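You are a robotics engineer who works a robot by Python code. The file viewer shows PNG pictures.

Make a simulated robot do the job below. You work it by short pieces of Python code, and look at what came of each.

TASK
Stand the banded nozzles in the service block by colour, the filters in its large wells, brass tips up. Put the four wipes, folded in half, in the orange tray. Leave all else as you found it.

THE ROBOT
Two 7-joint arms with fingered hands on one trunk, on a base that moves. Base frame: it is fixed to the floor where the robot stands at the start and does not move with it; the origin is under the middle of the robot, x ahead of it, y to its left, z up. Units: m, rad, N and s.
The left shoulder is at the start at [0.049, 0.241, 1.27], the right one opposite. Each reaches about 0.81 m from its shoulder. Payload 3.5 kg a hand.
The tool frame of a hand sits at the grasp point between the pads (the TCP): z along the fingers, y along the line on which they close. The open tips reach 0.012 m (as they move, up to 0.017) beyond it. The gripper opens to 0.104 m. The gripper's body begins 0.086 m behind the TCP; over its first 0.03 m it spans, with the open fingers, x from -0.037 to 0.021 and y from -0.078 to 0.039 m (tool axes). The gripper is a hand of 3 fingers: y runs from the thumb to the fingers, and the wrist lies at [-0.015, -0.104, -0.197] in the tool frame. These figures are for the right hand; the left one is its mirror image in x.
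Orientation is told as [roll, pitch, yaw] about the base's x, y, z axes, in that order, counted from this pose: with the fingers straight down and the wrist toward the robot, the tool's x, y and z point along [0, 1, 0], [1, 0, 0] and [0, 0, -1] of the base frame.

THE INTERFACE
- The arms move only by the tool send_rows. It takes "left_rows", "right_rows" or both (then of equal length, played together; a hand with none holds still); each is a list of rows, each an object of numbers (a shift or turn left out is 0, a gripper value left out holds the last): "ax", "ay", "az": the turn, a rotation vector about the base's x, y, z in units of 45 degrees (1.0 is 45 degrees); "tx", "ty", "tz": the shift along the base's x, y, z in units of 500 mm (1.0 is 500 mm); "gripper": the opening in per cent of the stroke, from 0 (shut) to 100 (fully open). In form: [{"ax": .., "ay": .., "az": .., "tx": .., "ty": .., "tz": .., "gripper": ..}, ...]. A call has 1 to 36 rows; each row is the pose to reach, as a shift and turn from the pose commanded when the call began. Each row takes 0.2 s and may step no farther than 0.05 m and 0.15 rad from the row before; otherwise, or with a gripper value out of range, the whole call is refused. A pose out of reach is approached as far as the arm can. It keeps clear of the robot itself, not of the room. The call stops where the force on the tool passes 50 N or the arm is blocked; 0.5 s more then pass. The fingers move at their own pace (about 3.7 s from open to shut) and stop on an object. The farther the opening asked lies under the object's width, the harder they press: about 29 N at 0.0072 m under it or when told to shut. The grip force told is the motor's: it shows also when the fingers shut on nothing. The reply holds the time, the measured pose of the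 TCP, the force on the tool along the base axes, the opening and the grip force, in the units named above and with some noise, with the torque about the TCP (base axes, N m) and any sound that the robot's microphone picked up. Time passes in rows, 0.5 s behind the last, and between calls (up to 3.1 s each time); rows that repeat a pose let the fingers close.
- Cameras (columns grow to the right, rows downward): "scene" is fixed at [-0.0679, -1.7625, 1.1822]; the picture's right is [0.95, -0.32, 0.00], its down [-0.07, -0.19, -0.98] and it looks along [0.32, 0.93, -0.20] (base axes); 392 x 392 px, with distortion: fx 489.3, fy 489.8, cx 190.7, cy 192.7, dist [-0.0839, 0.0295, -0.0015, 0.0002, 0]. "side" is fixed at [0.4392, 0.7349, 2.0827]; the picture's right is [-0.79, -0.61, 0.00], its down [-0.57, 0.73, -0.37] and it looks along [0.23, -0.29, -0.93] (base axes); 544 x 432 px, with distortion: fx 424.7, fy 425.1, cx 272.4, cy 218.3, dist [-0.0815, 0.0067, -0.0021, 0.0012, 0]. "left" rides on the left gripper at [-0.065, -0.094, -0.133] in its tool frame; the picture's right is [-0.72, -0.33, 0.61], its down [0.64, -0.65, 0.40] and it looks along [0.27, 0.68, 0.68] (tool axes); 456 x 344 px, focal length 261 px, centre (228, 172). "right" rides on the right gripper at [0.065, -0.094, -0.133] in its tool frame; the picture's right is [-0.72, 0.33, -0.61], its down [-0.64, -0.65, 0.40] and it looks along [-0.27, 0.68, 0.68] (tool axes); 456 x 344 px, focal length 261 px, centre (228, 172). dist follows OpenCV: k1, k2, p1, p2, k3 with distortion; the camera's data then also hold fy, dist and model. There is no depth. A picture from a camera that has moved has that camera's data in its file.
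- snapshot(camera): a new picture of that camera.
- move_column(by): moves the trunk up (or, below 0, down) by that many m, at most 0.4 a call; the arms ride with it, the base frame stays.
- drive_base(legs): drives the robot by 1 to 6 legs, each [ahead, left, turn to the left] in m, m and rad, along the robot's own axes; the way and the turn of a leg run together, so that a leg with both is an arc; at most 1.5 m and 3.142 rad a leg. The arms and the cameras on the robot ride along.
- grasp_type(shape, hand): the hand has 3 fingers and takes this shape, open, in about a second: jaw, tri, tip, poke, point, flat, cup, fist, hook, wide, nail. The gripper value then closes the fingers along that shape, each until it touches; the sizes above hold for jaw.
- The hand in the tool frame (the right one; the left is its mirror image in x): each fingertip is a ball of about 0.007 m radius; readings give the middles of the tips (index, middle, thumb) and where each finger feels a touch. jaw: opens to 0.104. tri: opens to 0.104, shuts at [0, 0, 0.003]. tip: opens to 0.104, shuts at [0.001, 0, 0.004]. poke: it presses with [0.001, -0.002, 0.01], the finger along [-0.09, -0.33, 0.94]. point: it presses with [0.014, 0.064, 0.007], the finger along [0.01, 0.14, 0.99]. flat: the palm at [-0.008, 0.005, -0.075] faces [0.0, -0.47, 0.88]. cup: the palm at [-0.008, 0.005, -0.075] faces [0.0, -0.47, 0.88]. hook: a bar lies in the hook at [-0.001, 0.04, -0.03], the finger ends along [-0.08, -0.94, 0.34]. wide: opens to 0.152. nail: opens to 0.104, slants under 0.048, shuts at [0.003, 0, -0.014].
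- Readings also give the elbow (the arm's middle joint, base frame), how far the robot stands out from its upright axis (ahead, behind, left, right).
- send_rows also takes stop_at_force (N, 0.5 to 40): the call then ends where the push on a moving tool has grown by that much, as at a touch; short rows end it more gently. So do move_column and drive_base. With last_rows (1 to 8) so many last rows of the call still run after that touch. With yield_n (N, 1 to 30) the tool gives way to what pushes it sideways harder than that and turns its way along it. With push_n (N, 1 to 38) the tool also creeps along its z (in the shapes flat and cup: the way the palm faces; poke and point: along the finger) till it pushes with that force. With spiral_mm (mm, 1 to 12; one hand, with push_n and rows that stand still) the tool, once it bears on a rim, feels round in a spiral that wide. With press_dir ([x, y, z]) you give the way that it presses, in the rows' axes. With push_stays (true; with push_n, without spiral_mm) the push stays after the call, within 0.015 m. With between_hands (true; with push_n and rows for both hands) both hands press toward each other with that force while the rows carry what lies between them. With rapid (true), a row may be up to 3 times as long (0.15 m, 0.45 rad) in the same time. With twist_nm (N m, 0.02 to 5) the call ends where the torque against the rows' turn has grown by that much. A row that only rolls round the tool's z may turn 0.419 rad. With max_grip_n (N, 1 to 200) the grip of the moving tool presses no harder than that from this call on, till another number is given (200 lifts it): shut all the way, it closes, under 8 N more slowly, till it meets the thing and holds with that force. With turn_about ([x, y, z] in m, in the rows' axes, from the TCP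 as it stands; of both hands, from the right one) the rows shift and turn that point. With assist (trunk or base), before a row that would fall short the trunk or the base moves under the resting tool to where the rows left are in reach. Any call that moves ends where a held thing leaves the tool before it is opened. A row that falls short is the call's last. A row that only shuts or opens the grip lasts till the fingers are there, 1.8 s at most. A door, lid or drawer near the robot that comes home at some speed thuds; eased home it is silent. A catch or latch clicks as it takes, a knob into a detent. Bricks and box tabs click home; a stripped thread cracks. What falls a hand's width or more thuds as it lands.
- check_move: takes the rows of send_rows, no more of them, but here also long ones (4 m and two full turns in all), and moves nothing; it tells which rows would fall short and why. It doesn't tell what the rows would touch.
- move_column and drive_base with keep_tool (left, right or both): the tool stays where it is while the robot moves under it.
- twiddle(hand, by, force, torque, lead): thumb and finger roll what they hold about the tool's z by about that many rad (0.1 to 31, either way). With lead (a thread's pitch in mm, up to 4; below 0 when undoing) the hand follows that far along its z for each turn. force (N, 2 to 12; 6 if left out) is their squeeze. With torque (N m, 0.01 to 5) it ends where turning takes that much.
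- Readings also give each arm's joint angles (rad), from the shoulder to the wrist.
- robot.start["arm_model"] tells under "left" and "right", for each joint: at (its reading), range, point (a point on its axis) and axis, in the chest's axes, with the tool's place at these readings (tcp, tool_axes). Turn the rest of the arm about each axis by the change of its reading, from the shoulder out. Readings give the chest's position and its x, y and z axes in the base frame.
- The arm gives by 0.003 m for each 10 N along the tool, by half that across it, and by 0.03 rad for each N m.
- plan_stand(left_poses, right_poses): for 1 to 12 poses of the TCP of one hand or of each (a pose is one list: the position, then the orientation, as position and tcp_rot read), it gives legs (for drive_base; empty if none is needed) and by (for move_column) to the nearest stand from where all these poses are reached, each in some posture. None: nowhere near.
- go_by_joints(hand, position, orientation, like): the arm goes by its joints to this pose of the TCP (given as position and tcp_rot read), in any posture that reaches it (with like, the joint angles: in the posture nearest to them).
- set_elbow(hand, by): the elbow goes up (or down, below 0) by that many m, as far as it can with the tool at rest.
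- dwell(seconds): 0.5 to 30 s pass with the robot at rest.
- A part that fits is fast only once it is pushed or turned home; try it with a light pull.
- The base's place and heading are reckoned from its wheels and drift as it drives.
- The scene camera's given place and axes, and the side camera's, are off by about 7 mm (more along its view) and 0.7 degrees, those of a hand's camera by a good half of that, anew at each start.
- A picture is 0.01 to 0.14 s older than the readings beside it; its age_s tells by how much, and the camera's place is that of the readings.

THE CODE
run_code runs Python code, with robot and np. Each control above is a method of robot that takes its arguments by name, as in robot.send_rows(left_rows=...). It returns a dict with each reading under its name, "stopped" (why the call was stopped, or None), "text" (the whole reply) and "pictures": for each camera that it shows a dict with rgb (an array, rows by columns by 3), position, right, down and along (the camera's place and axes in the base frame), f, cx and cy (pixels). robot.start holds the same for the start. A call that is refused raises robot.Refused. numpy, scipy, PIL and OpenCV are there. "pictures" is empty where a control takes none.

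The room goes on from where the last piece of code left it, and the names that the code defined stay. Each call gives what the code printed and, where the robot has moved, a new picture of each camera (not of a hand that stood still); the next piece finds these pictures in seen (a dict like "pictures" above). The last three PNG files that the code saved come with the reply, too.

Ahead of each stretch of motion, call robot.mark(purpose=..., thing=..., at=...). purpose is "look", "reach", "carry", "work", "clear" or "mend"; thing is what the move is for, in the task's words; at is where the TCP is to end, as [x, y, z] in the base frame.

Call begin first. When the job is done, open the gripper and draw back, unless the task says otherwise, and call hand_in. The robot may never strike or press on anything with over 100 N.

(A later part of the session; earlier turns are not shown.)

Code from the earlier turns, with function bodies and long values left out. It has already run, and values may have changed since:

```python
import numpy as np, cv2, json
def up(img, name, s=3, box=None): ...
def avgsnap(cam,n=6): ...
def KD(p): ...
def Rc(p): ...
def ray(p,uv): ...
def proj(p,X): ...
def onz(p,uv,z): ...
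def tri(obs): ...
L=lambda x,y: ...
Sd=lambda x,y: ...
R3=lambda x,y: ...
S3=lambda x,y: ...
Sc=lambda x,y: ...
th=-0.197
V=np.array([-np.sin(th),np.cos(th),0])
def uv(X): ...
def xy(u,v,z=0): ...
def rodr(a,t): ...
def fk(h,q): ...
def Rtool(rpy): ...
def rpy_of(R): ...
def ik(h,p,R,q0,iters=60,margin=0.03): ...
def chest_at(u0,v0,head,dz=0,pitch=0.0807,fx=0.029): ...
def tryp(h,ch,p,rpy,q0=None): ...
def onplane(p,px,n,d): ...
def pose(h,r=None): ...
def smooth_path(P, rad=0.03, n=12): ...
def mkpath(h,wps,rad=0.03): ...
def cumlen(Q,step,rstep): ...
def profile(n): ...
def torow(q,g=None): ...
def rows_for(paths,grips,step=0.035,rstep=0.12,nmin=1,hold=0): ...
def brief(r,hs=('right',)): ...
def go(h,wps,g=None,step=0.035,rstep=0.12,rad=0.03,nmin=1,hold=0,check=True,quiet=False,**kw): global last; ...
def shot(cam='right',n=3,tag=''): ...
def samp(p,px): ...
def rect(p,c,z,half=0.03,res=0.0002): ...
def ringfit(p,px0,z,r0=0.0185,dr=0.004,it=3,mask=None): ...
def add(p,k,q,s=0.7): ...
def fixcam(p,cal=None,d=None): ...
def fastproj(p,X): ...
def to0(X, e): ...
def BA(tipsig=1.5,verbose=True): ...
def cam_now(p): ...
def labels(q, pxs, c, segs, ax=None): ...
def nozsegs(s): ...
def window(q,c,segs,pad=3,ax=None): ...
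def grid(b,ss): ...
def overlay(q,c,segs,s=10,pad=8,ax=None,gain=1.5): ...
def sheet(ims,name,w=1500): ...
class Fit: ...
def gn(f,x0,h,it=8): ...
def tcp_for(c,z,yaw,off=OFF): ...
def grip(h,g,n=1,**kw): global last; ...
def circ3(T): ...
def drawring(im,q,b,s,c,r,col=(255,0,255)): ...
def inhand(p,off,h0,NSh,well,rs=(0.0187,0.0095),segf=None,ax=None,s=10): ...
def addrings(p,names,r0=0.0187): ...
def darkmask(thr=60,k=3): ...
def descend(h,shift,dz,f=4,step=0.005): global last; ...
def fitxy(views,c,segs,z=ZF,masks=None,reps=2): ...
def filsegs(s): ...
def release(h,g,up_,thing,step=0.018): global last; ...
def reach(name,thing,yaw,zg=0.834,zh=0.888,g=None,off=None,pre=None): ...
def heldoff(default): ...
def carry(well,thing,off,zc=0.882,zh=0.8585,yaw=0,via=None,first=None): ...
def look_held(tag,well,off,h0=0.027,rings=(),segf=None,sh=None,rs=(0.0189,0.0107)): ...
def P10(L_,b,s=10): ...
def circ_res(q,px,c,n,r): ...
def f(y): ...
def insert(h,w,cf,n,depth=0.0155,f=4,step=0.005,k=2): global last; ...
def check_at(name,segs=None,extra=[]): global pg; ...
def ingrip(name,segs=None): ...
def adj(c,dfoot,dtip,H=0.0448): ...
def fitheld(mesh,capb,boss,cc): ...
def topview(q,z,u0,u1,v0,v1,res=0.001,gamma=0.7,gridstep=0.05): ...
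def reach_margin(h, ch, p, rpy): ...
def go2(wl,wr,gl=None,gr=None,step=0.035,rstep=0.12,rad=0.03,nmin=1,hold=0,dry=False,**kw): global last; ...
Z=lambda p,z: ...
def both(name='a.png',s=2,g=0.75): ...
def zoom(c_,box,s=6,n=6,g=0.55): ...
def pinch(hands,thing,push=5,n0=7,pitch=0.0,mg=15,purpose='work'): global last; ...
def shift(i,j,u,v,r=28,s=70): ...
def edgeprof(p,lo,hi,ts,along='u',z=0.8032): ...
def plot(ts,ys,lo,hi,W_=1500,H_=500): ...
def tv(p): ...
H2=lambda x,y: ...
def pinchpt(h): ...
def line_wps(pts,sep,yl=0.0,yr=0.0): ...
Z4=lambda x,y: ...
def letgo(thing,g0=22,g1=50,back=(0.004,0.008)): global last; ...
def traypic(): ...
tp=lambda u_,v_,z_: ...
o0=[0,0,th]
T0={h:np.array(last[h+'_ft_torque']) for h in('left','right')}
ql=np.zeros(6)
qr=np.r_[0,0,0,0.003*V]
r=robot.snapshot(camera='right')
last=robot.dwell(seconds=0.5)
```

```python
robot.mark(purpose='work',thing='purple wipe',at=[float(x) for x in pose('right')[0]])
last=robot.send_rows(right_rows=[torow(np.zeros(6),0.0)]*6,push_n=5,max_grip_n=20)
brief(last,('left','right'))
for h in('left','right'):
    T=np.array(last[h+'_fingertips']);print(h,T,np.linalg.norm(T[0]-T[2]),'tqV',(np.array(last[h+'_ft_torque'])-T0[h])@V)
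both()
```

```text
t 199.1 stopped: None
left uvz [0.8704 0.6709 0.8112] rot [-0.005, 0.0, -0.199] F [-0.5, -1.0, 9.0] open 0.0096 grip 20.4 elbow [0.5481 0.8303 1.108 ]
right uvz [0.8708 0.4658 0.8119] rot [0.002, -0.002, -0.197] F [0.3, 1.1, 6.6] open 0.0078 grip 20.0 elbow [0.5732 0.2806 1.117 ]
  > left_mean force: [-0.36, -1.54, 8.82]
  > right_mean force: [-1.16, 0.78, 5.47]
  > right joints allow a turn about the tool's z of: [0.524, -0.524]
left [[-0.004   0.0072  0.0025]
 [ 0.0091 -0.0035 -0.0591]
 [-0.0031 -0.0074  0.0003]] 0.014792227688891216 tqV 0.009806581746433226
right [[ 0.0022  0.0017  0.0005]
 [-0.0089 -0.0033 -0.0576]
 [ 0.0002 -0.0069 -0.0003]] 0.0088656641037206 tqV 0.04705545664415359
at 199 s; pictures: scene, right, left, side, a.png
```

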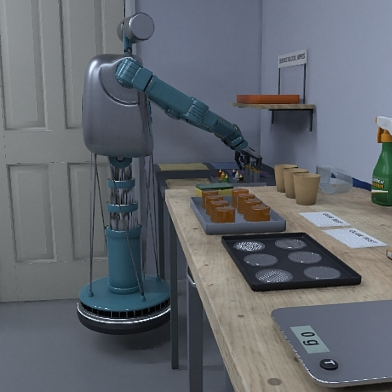

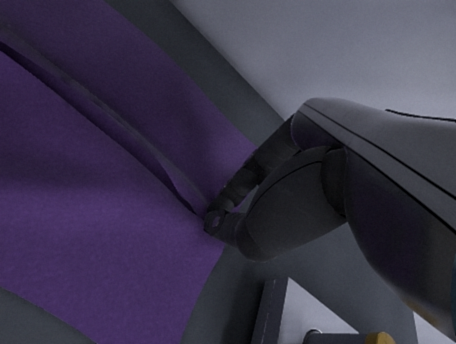

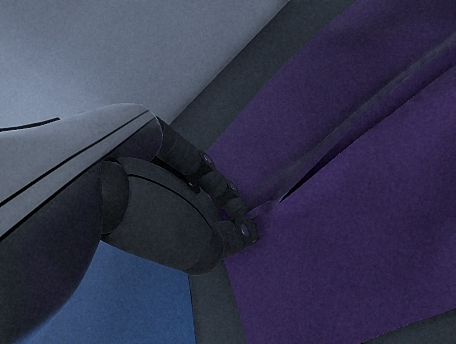

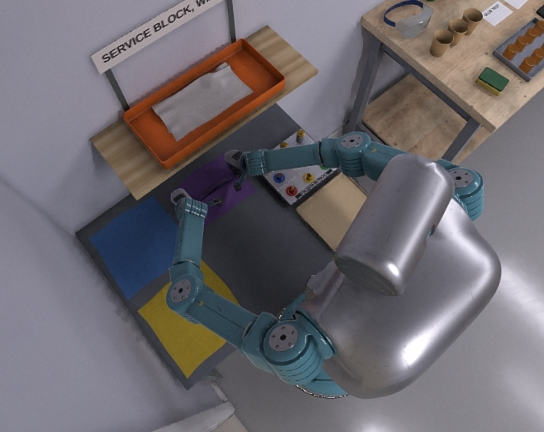

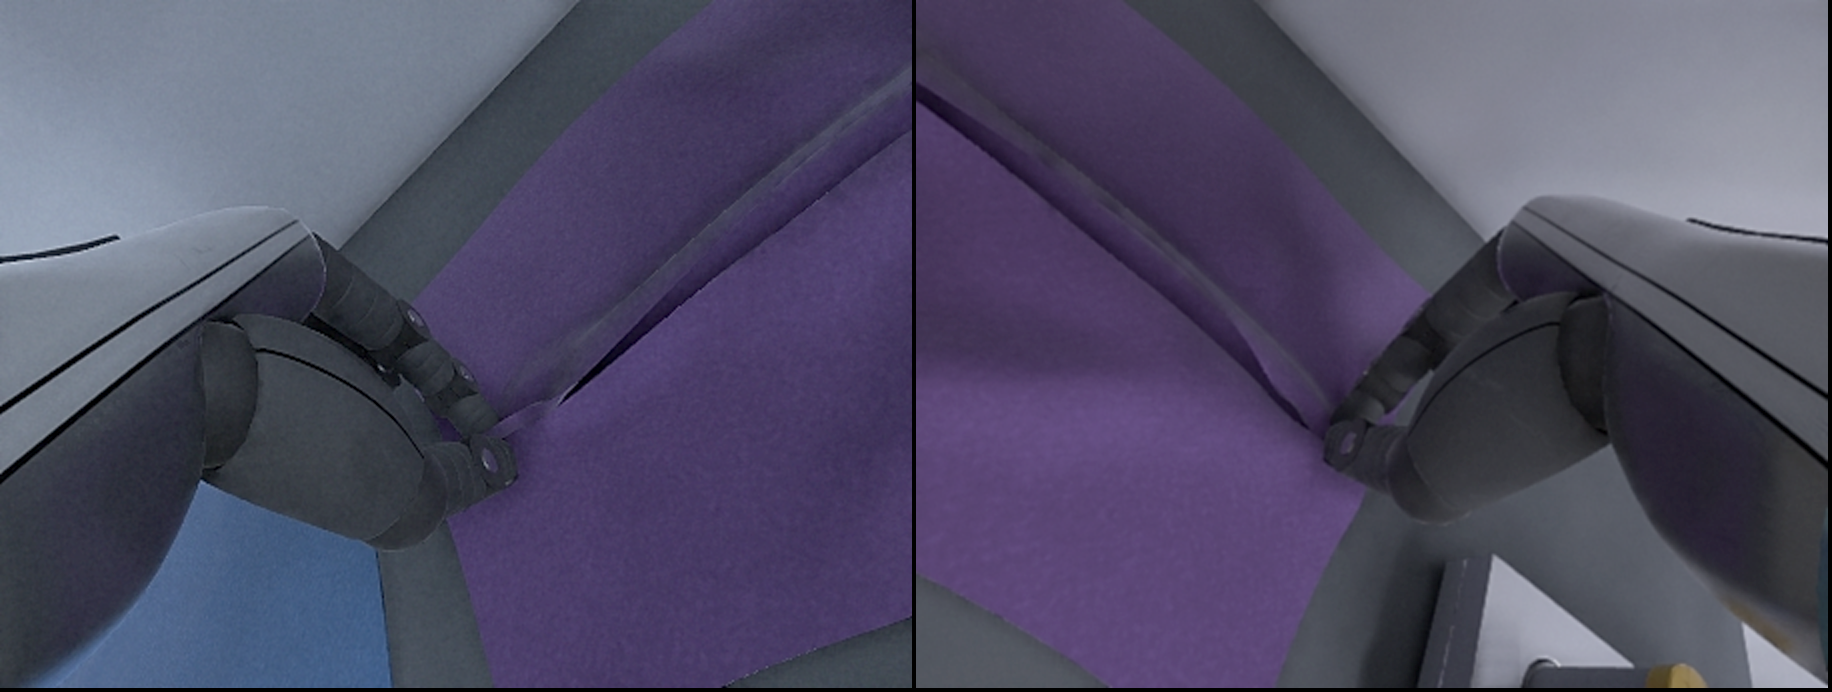

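```python
sheet([zoom('left',(200,160,330,270),s=7),zoom('right',(130,160,260,270),s=7)],'a.png',2000)
ims=[]
for h in ['left','right']:
    p=shot(h,5); p['ep']=1; p['cam']=h
    q=cam_now(p)
    ims.append(topview(q,0.803,0.72,1.03,0.40,0.78,res=0.0005,gamma=0.6,gridstep=0.05))
sheet(ims,'b.png',1600)
```

```text
at 199 s; pictures: a.png, b.png
```

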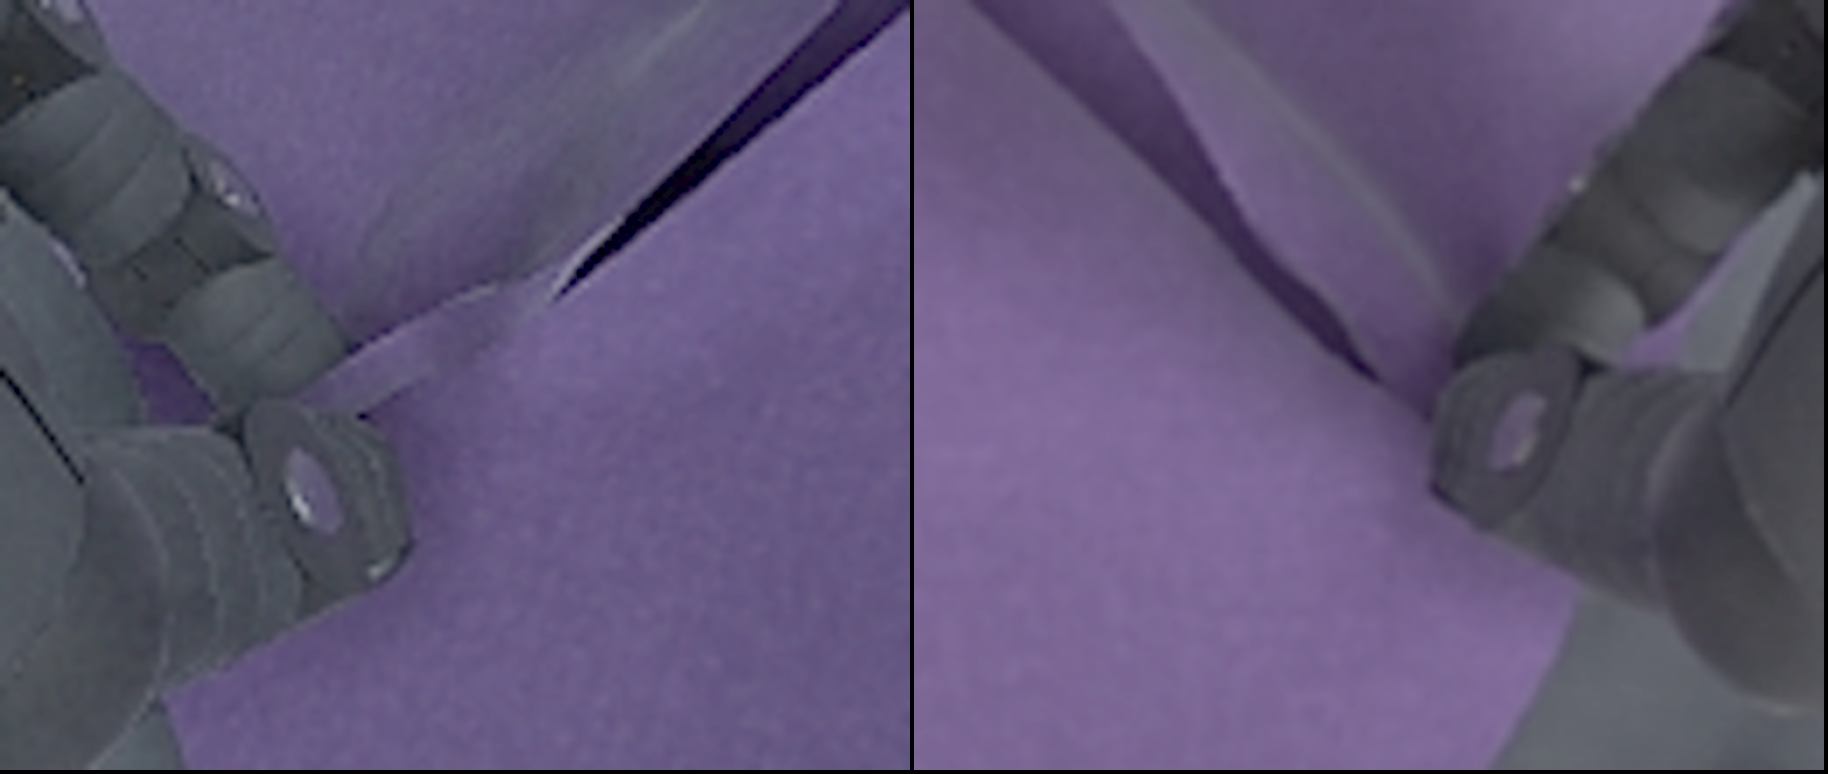

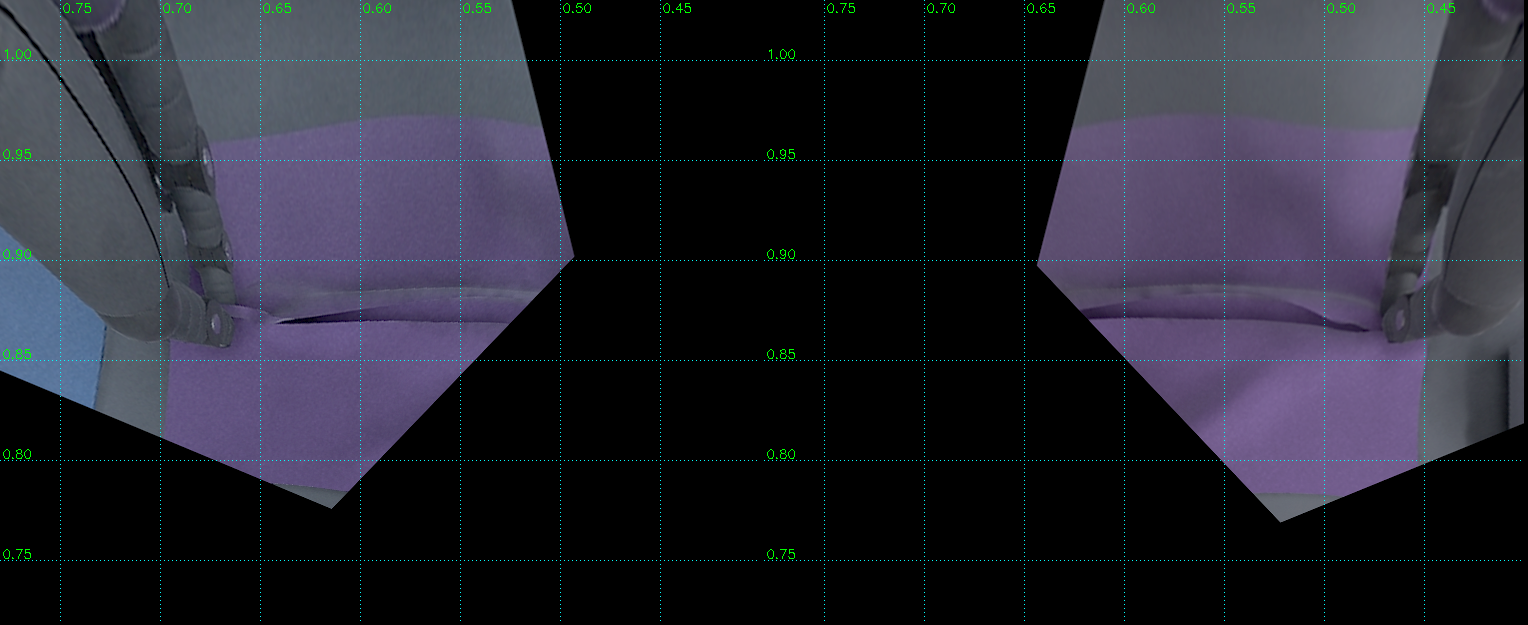

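```python
robot.mark(purpose='carry',thing='purple wipe',at=[float(x) for x in pose('right')[0]+[0,0,0.025]])
go2([(xy(0.8705,0.671,0.838),o0)],[(xy(0.8705,0.466,0.838),o0)],step=0.009)
for h in('left','right'):
    T=np.array(last[h+'_fingertips']);print(h,T,np.linalg.norm(T[0]-T[2]))
both()
```

```text
t 200.5 stopped: stopped in row 5 (right hand): the held thing left the tool; the commanded pose is now the measured one
left uvz [0.8692 0.6724 0.8321] rot [0.0, 0.005, -0.197] F [0.5, 0.0, -0.3] open 0.007 grip 20.0 elbow [0.5489 0.8417 1.115 ]
right uvz [0.8703 0.4645 0.8338] rot [0.0, 0.002, -0.199] F [-0.2, 0.4, -0.7] open 0.0 grip 6.0 elbow [0.5773 0.2651 1.125 ]
  > left joints allow a turn about the tool's z of: [0.524, -1.047]
  > right joints allow a turn about the tool's z of: [0.524, -0.524]
  > stopped in row 5 (right hand): the held thing left the tool; the commanded pose is now the measured one
left [[-0.0012  0.0071  0.0026]
 [ 0.0091 -0.0035 -0.0591]
 [-0.0013 -0.0068  0.0023]] 0.013903596656980523
right [[ 0.0023  0.004   0.0042]
 [-0.0081 -0.0037 -0.0479]
 [-0.0012 -0.0077  0.0032]] 0.012253162856993292
at 201 s; pictures: scene, right, left, side, a.png
```

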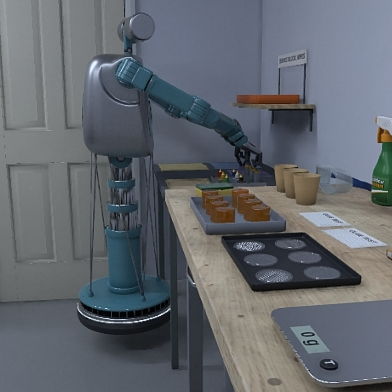

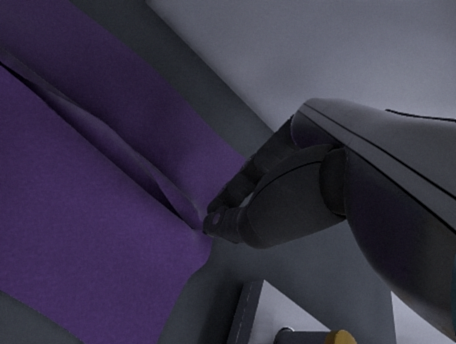

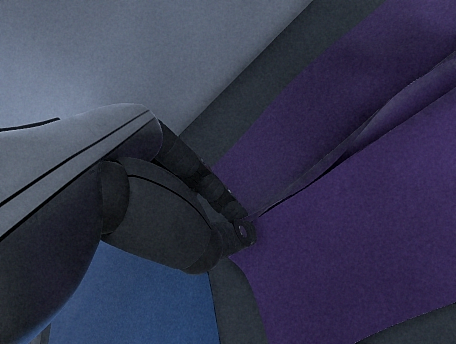

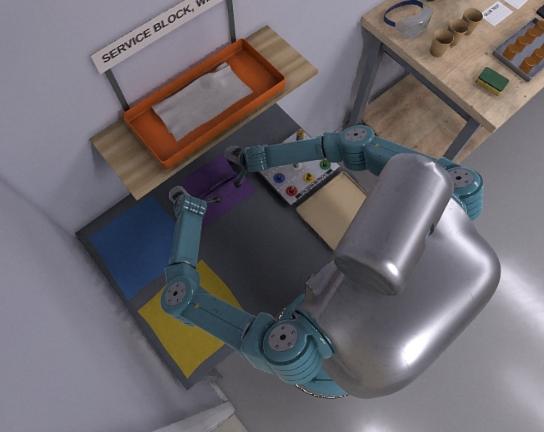

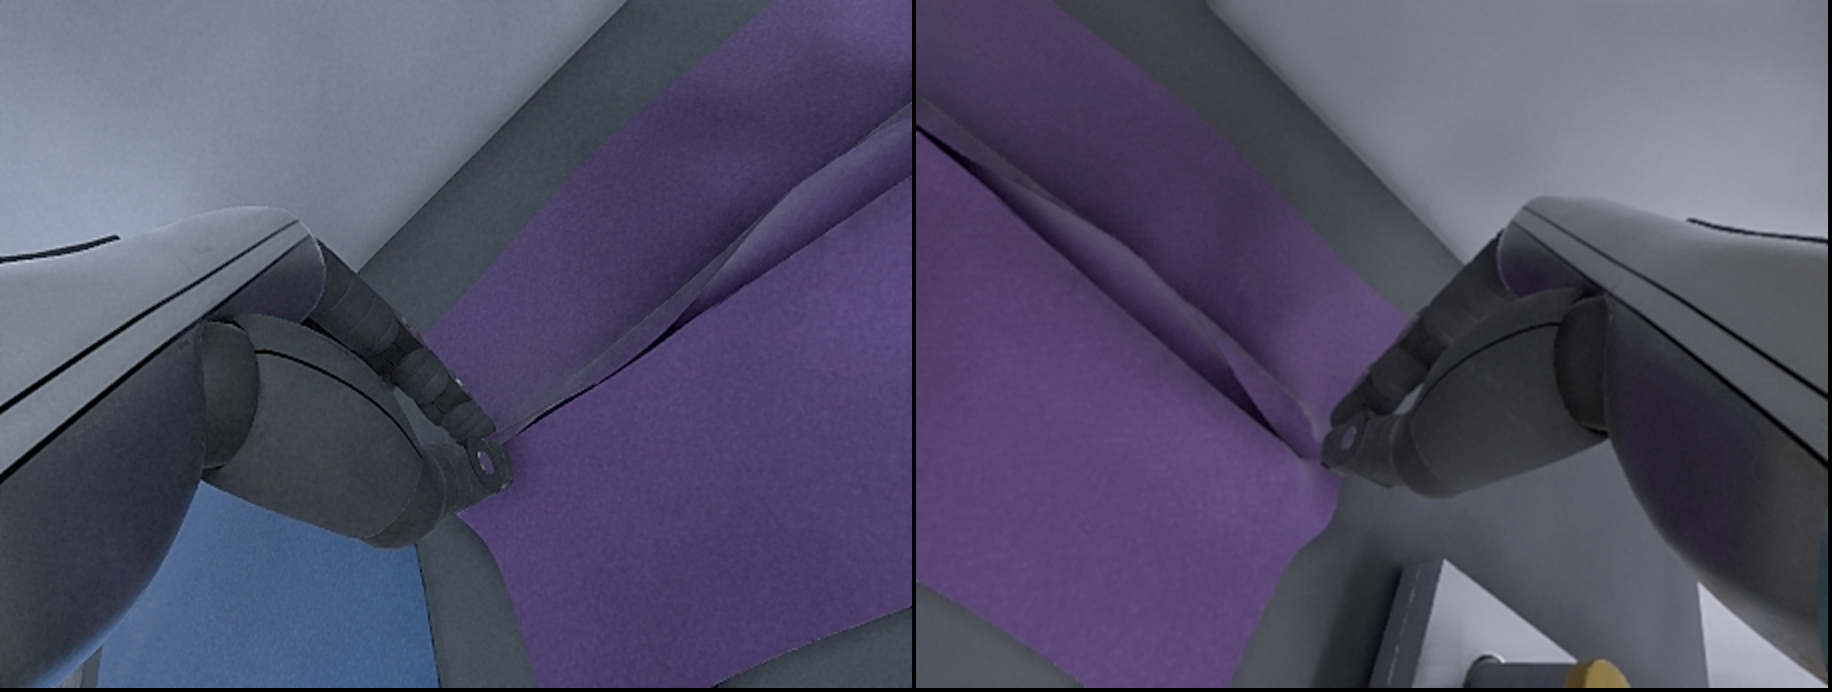

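```python
sheet([zoom('left',(200,130,400,280),s=5),zoom('right',(70,130,270,280),s=5)],'a.png',2000)
ims=[]
for h in ['left','right']:
    p=shot(h,5); p['ep']=1; p['cam']=h
    q=cam_now(p)
    ims.append(topview(q,0.806,0.76,1.0,0.42,0.72,res=0.0004,gamma=0.6,gridstep=0.02))
sheet(ims,'b.png',1600)
```

```text
at 205 s; pictures: a.png, b.png
```

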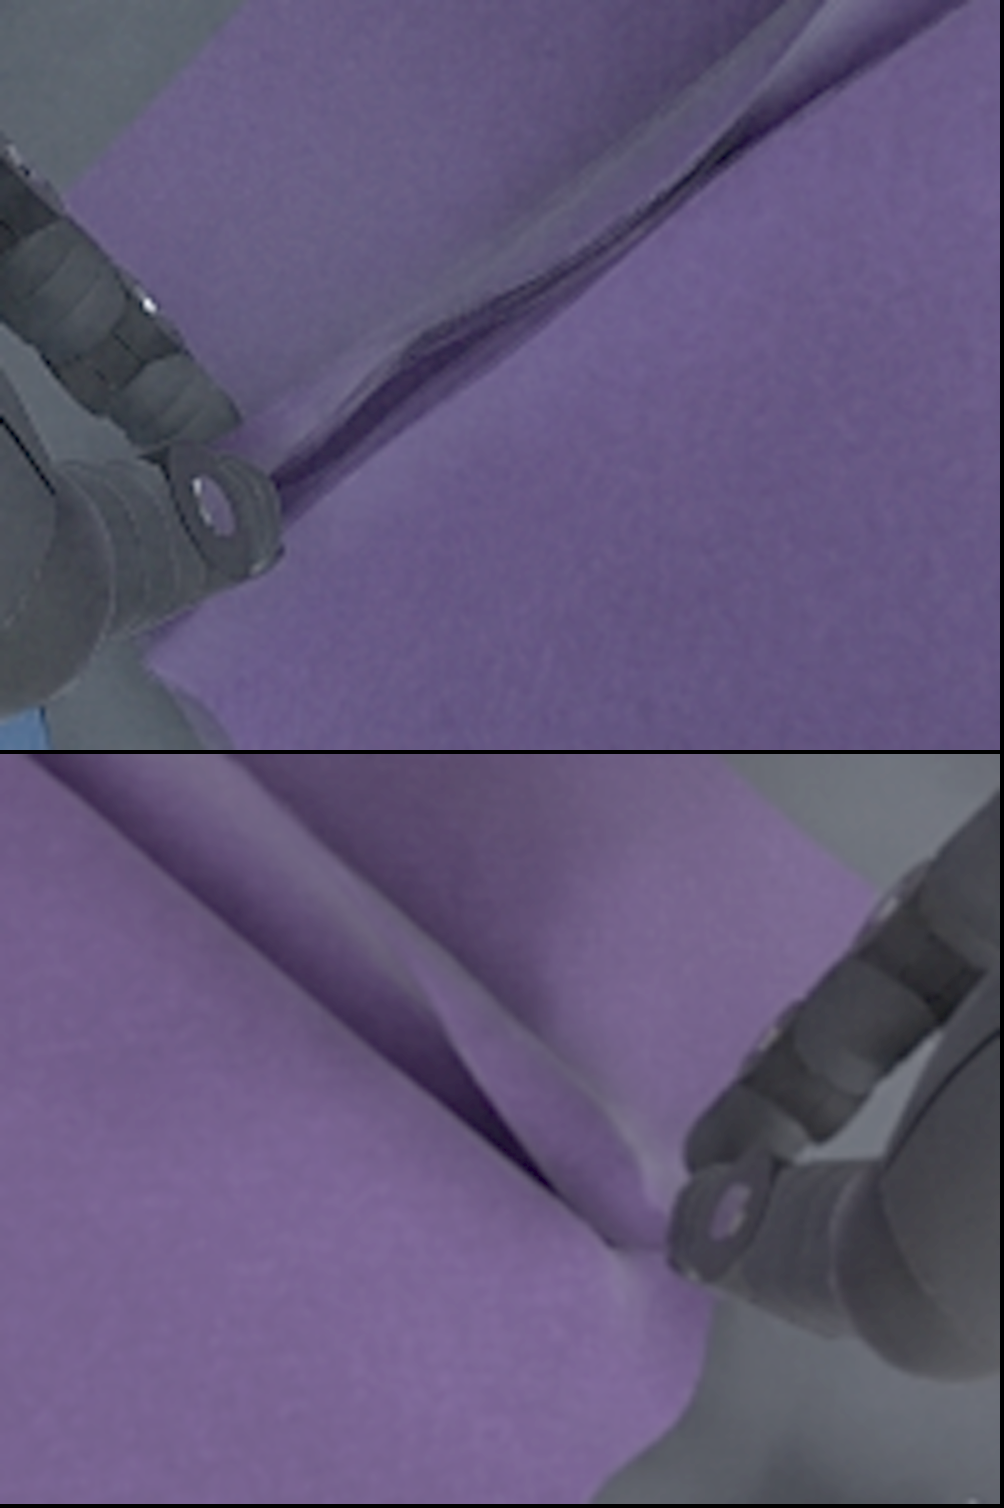

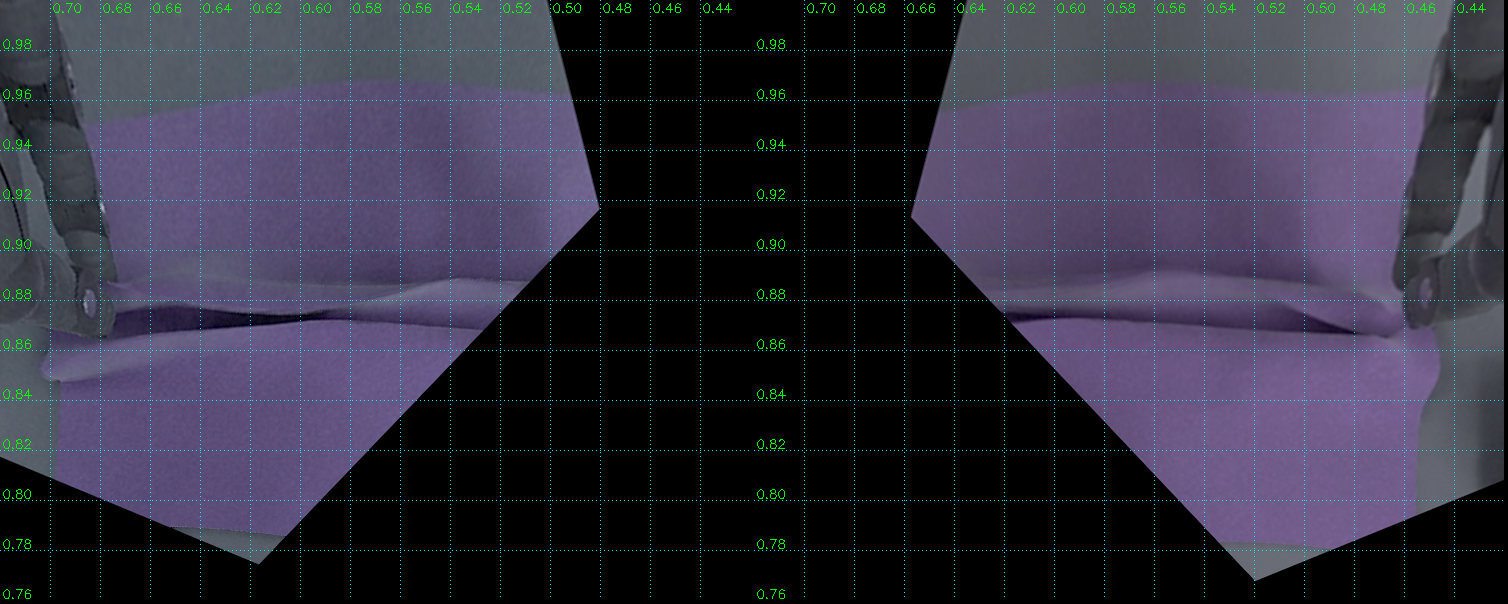

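```python
last=robot.dwell(seconds=0.5)
brief(last,('left','right'))
for h in('left','right'):
    T=np.array(last[h+'_fingertips']);print(h,T,np.linalg.norm(T[0]-T[2]))
both()
```

```text
t 205.9 stopped: None
left uvz [0.8691 0.6723 0.832 ] rot [0.0, 0.005, -0.197] F [0.6, -0.2, 0.4] open 0.0052 grip 19.8 elbow [0.5489 0.8417 1.115 ]
right uvz [0.8702 0.4645 0.8339] rot [0.0, 0.002, -0.197] F [-0.5, 0.2, -0.1] open 0.0014 grip 2.7 elbow [0.5773 0.2651 1.125 ]
  > left_mean force: [0.61, -0.08, 0.33]
  > right_mean force: [-0.4, 0.39, -0.08]
left [[-0.0019  0.0062  0.0032]
 [ 0.0091 -0.0035 -0.0591]
 [ 0.0024 -0.0053  0.0011]] 0.012455922286205866
right [[ 0.0035  0.0038  0.0042]
 [-0.0089 -0.0035 -0.0532]
 [-0.0006 -0.0071  0.0019]] 0.011870551798463289
at 206 s; pictures: scene, side, a.png
```

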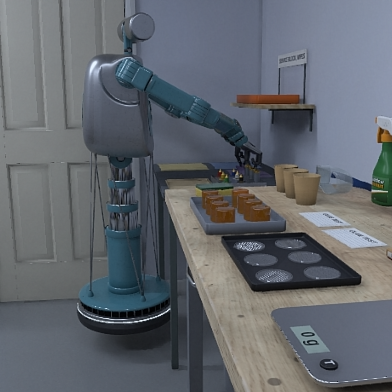

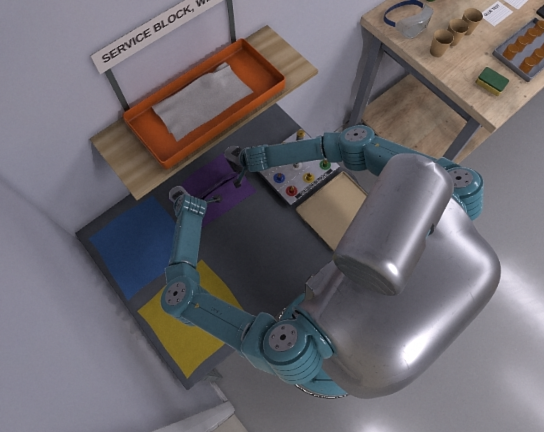

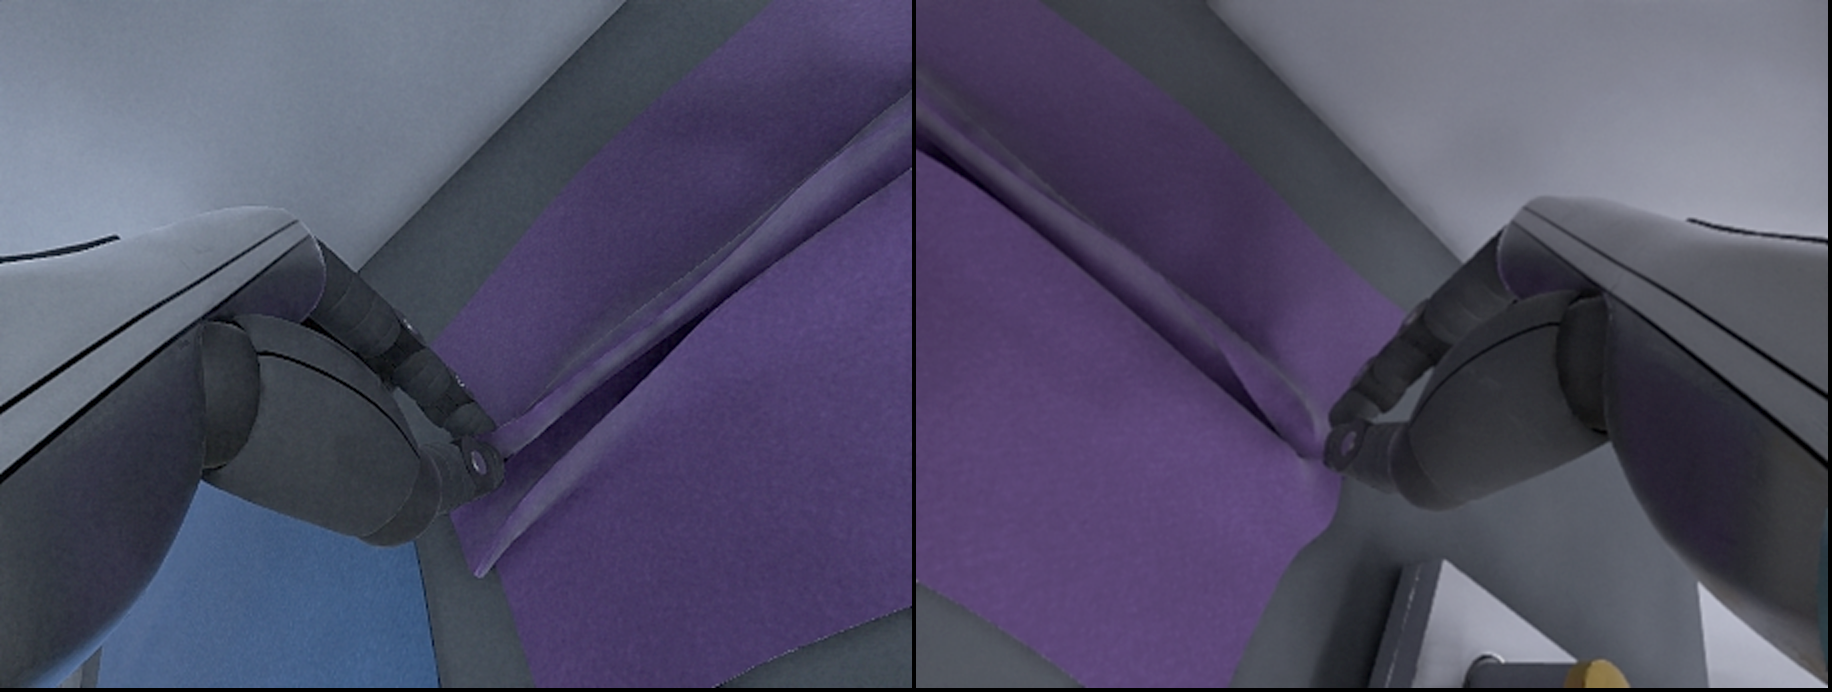

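```python
robot.mark(purpose='mend',thing='purple wipe',at=[float(x) for x in xy(0.725,0.476,0.812)])
go2([(xy(0.862,0.673,0.843),o0),(xy(0.818,0.675,0.843),o0),(xy(0.814,0.675,0.816),o0)],[(xy(0.862,0.468,0.843),o0),(xy(0.816,0.476,0.843),o0),(xy(0.812,0.476,0.816),o0)],gl=8,gr=8,step=0.016,rad=0.012)
rows=[torow(np.zeros(6))]*4+[torow(np.r_[xy(-0.009*i,0,0),0,0,0]) for i in range(1,11)]
last=robot.send_rows(left_rows=rows,right_rows=rows,push_n=6)
brief(last,('left','right'))
def tv2(z=0.803,u0=0.68,u1=1.0,v0=0.42,v1=0.72,res=0.0004,gs=0.02):
    ims=[]
    for h in ['left','right']:
        p=shot(h,5); p['ep']=1; p['cam']=h
        ims.append(topview(cam_now(p),z,u0,u1,v0,v1,res=res,gamma=0.6,gridstep=gs))
    sheet(ims,'b.png',1700)
tv2()
```

```text
t 207.8 stopped: None
left uvz [0.814  0.6756 0.8161] rot [-0.002, -0.004, -0.197] F [0.5, 0.1, 0.8] open 0.0078 grip 0.1 elbow [0.5183 0.8774 1.098 ]
right uvz [0.8118 0.4757 0.8155] rot [0.0, 0.002, -0.197] F [-0.2, 0.1, 0.1] open 0.0093 grip 0.1 elbow [0.5631 0.2388 1.102 ]
  > left joints allow a turn about the tool's z of: [0.524, -1.571]
  > right joints allow a turn about the tool's z of: [0.873, -0.698]
t 211.1 stopped: None
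left uvz [0.7277 0.674  0.813 ] rot [-0.007, -0.019, -0.197] F [4.9, -2.3, 7.7] open 0.0078 grip 1.2 elbow [0.4728 0.9163 1.083 ]
right uvz [0.7251 0.4773 0.813 ] rot [0.005, -0.012, -0.197] F [4.2, 0.6, 9.3] open 0.0026 grip 1.4 elbow [0.5368 0.202  1.077 ]
  > left_touch: [[-0.0033, 0.0174, 0.013], -, -]
  > right_touch: [[0.0048, 0.0123, 0.013], -, -]
  > left joints allow a turn about the tool's z of: [0.873, -2.618]
  > right joints allow a turn about the tool's z of: [1.571, -1.047]
at 211 s; pictures: scene, right, left, side, b.png
```

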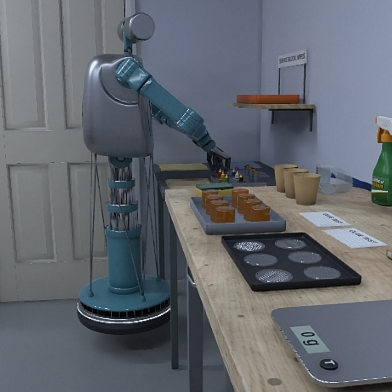

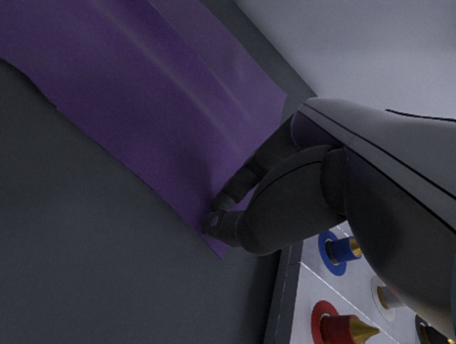

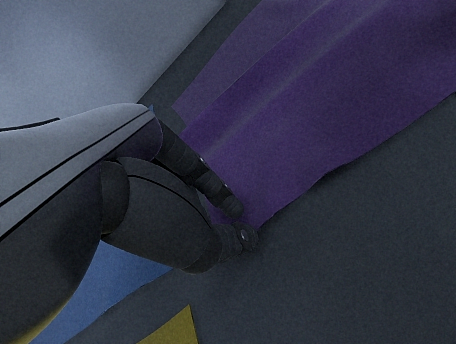

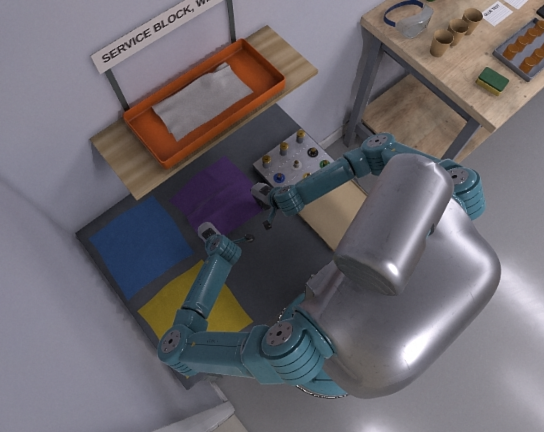

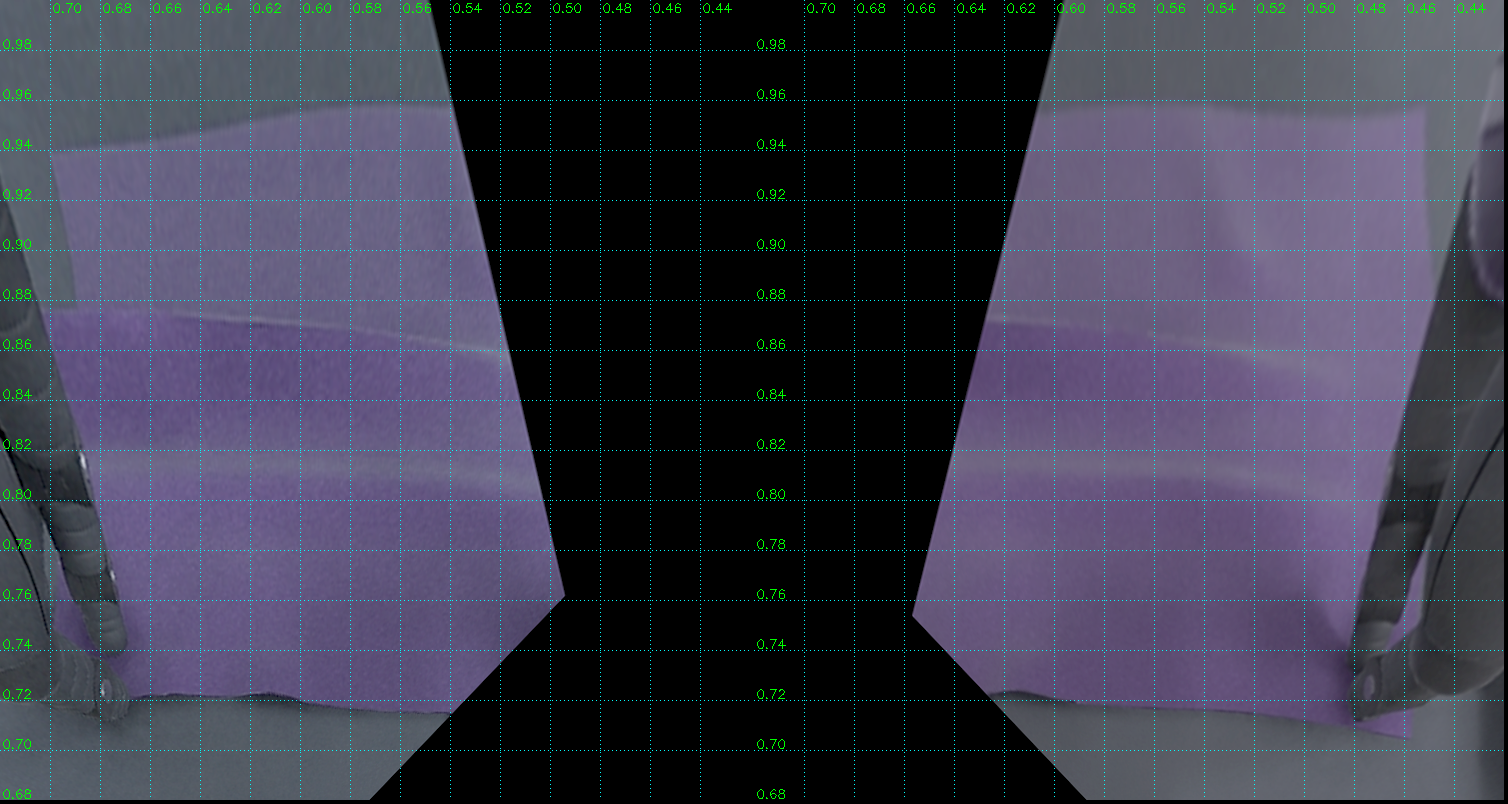

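```python
robot.mark(purpose='mend',thing='purple wipe',at=[float(x) for x in xy(0.693,0.672,0.812)])
rows=[torow(np.r_[xy(-0.007*i,-0.0004*i,0),0,0,0]) for i in range(1,6)]
last=robot.send_rows(left_rows=rows,push_n=7)
brief(last,('left','right'))
tv2(u0=0.66)
```

```text
t 212.7 stopped: None
left uvz [0.6915 0.6728 0.812 ] rot [-0.005, -0.012, -0.197] F [3.8, -0.3, 7.2] open 0.0078 grip 0.0 elbow [0.4556 0.9261 1.079 ]
right uvz [0.7249 0.4772 0.8131] rot [0.005, -0.012, -0.197] F [4.3, 0.9, 8.9] open 0.002 grip 1.0 elbow [0.5368 0.202  1.077 ]
  > left_touch: [-, -, [-0.0033, -0.0131, 0.0123]]
  > right_touch: [[0.0039, 0.0119, 0.0129], -, -]
  > left joints allow a turn about the tool's z of: [1.047, -1.396]
at 213 s; pictures: scene, left, side, b.png
```

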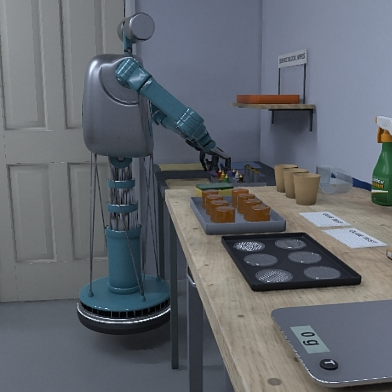

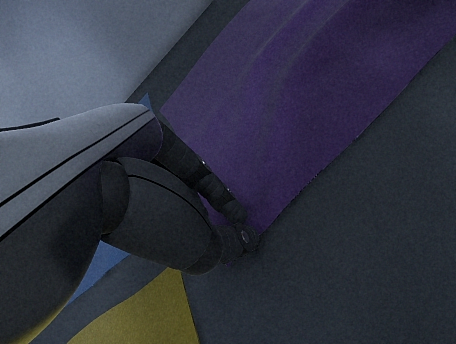

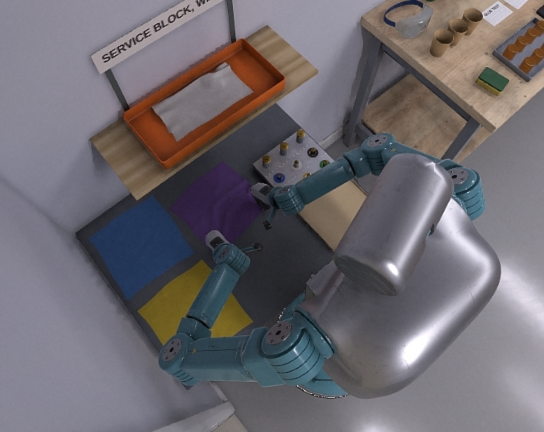

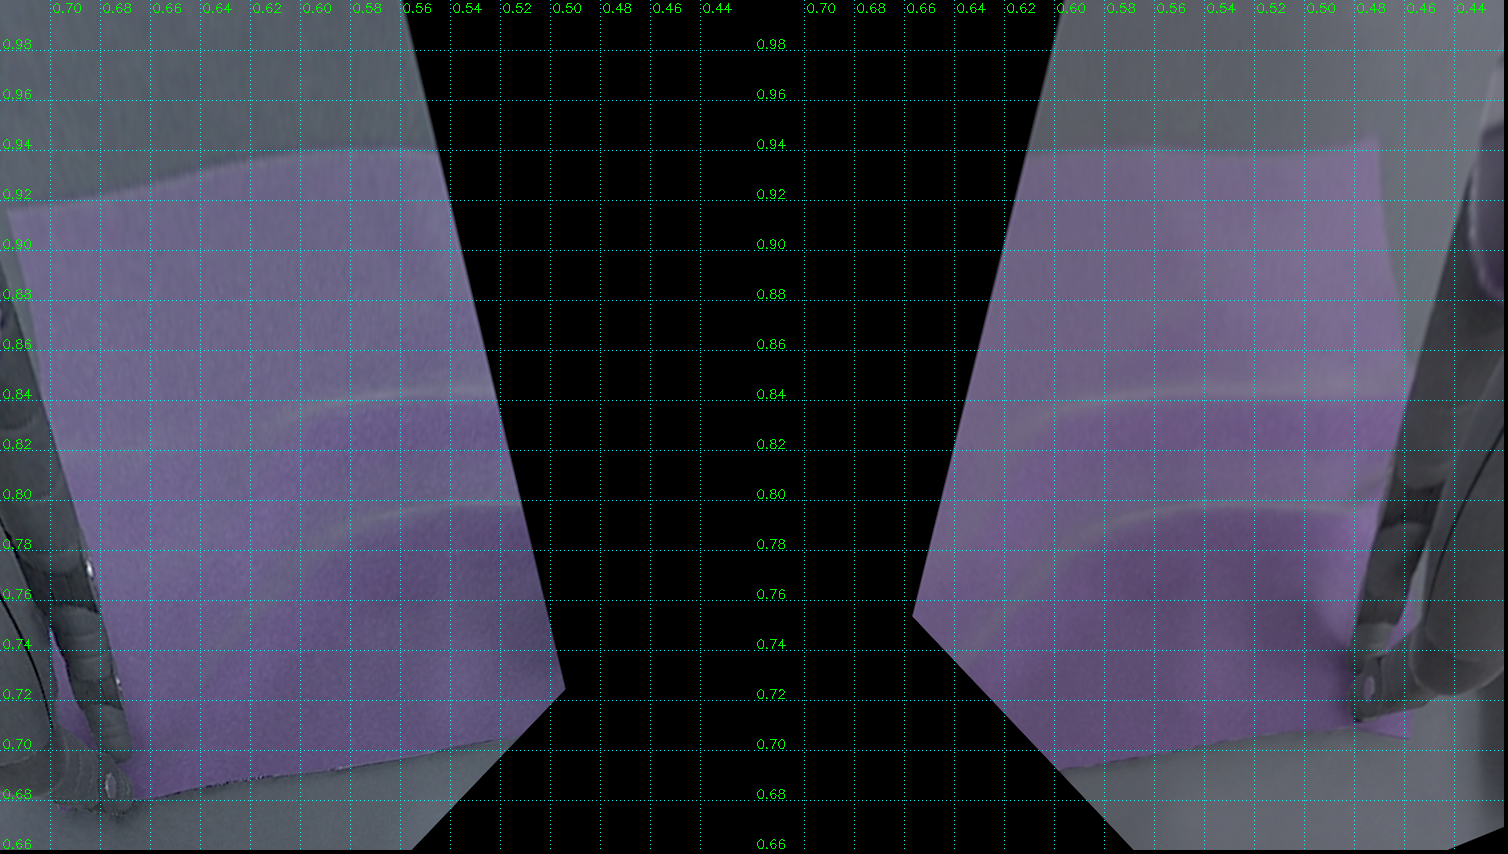

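```python
o1=[0,0,th+0.1]
robot.mark(purpose='reach',thing='purple wipe',at=[float(x) for x in xy(0.821,0.482,0.835)])
pl=uv(pose('left')[0]);pr=uv(pose('right')[0])
wl=[(xy(pl[0]+0.003,pl[1],0.838),o0),(xy(0.798,0.678,0.838),o1)]
wr=[(xy(pr[0]+0.003,pr[1],0.838),o0),(xy(0.821,0.482,0.838),o1)]
rows=rows_for({'left':mkpath('left',wl,0.012),'right':mkpath('right',wr,0.012)},{'left':35,'right':35},0.02,0.12,1,0)
for k in rows:
    for i,r_ in enumerate(rows[k]):
        if i<2: r_.pop('gripper',None)
        else: r_['gripper']=35.0
last=robot.send_rows(**rows); brief(last,('left','right'))
for h in('left','right'): print(last[h+'_fingertips'])
tv2(u0=0.66,v1=0.74)
s_=avgsnap('side',6); s_['cam']='side'; s_['ep']=0
sheet([topview(cam_now(s_),0.803,0.64,1.0,0.42,0.76,0.0005,gamma=0.7,gridstep=0.02)],'a.png')
```

```text
t 214.8 stopped: None
left uvz [0.7957 0.6781 0.8347] rot [0.005, 0.014, -0.1] F [-0.6, -0.3, 0.2] open 0.0368 grip 0.0 elbow [0.5079 0.8835 1.091 ]
right uvz [0.8182 0.4812 0.8327] rot [-0.003, 0.007, -0.098] F [-0.6, 0.7, -0.2] open 0.0345 grip 0.2 elbow [0.5673 0.2335 1.109 ]
  > left joints allow a turn about the tool's z of: [0.873, -1.571]
  > right joints allow a turn about the tool's z of: [1.047, -0.698]
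[[0.0002, 0.0246, 0.0046], [0.0085, -0.0045, -0.0474], [0.0016, -0.0255, 0.0024]]
[[-0.0002, 0.0246, 0.0045], [-0.0089, -0.0022, -0.0468], [-0.0003, -0.0261, 0.0032]]
at 215 s; pictures: scene, right, left, side, b.png, a.png
```

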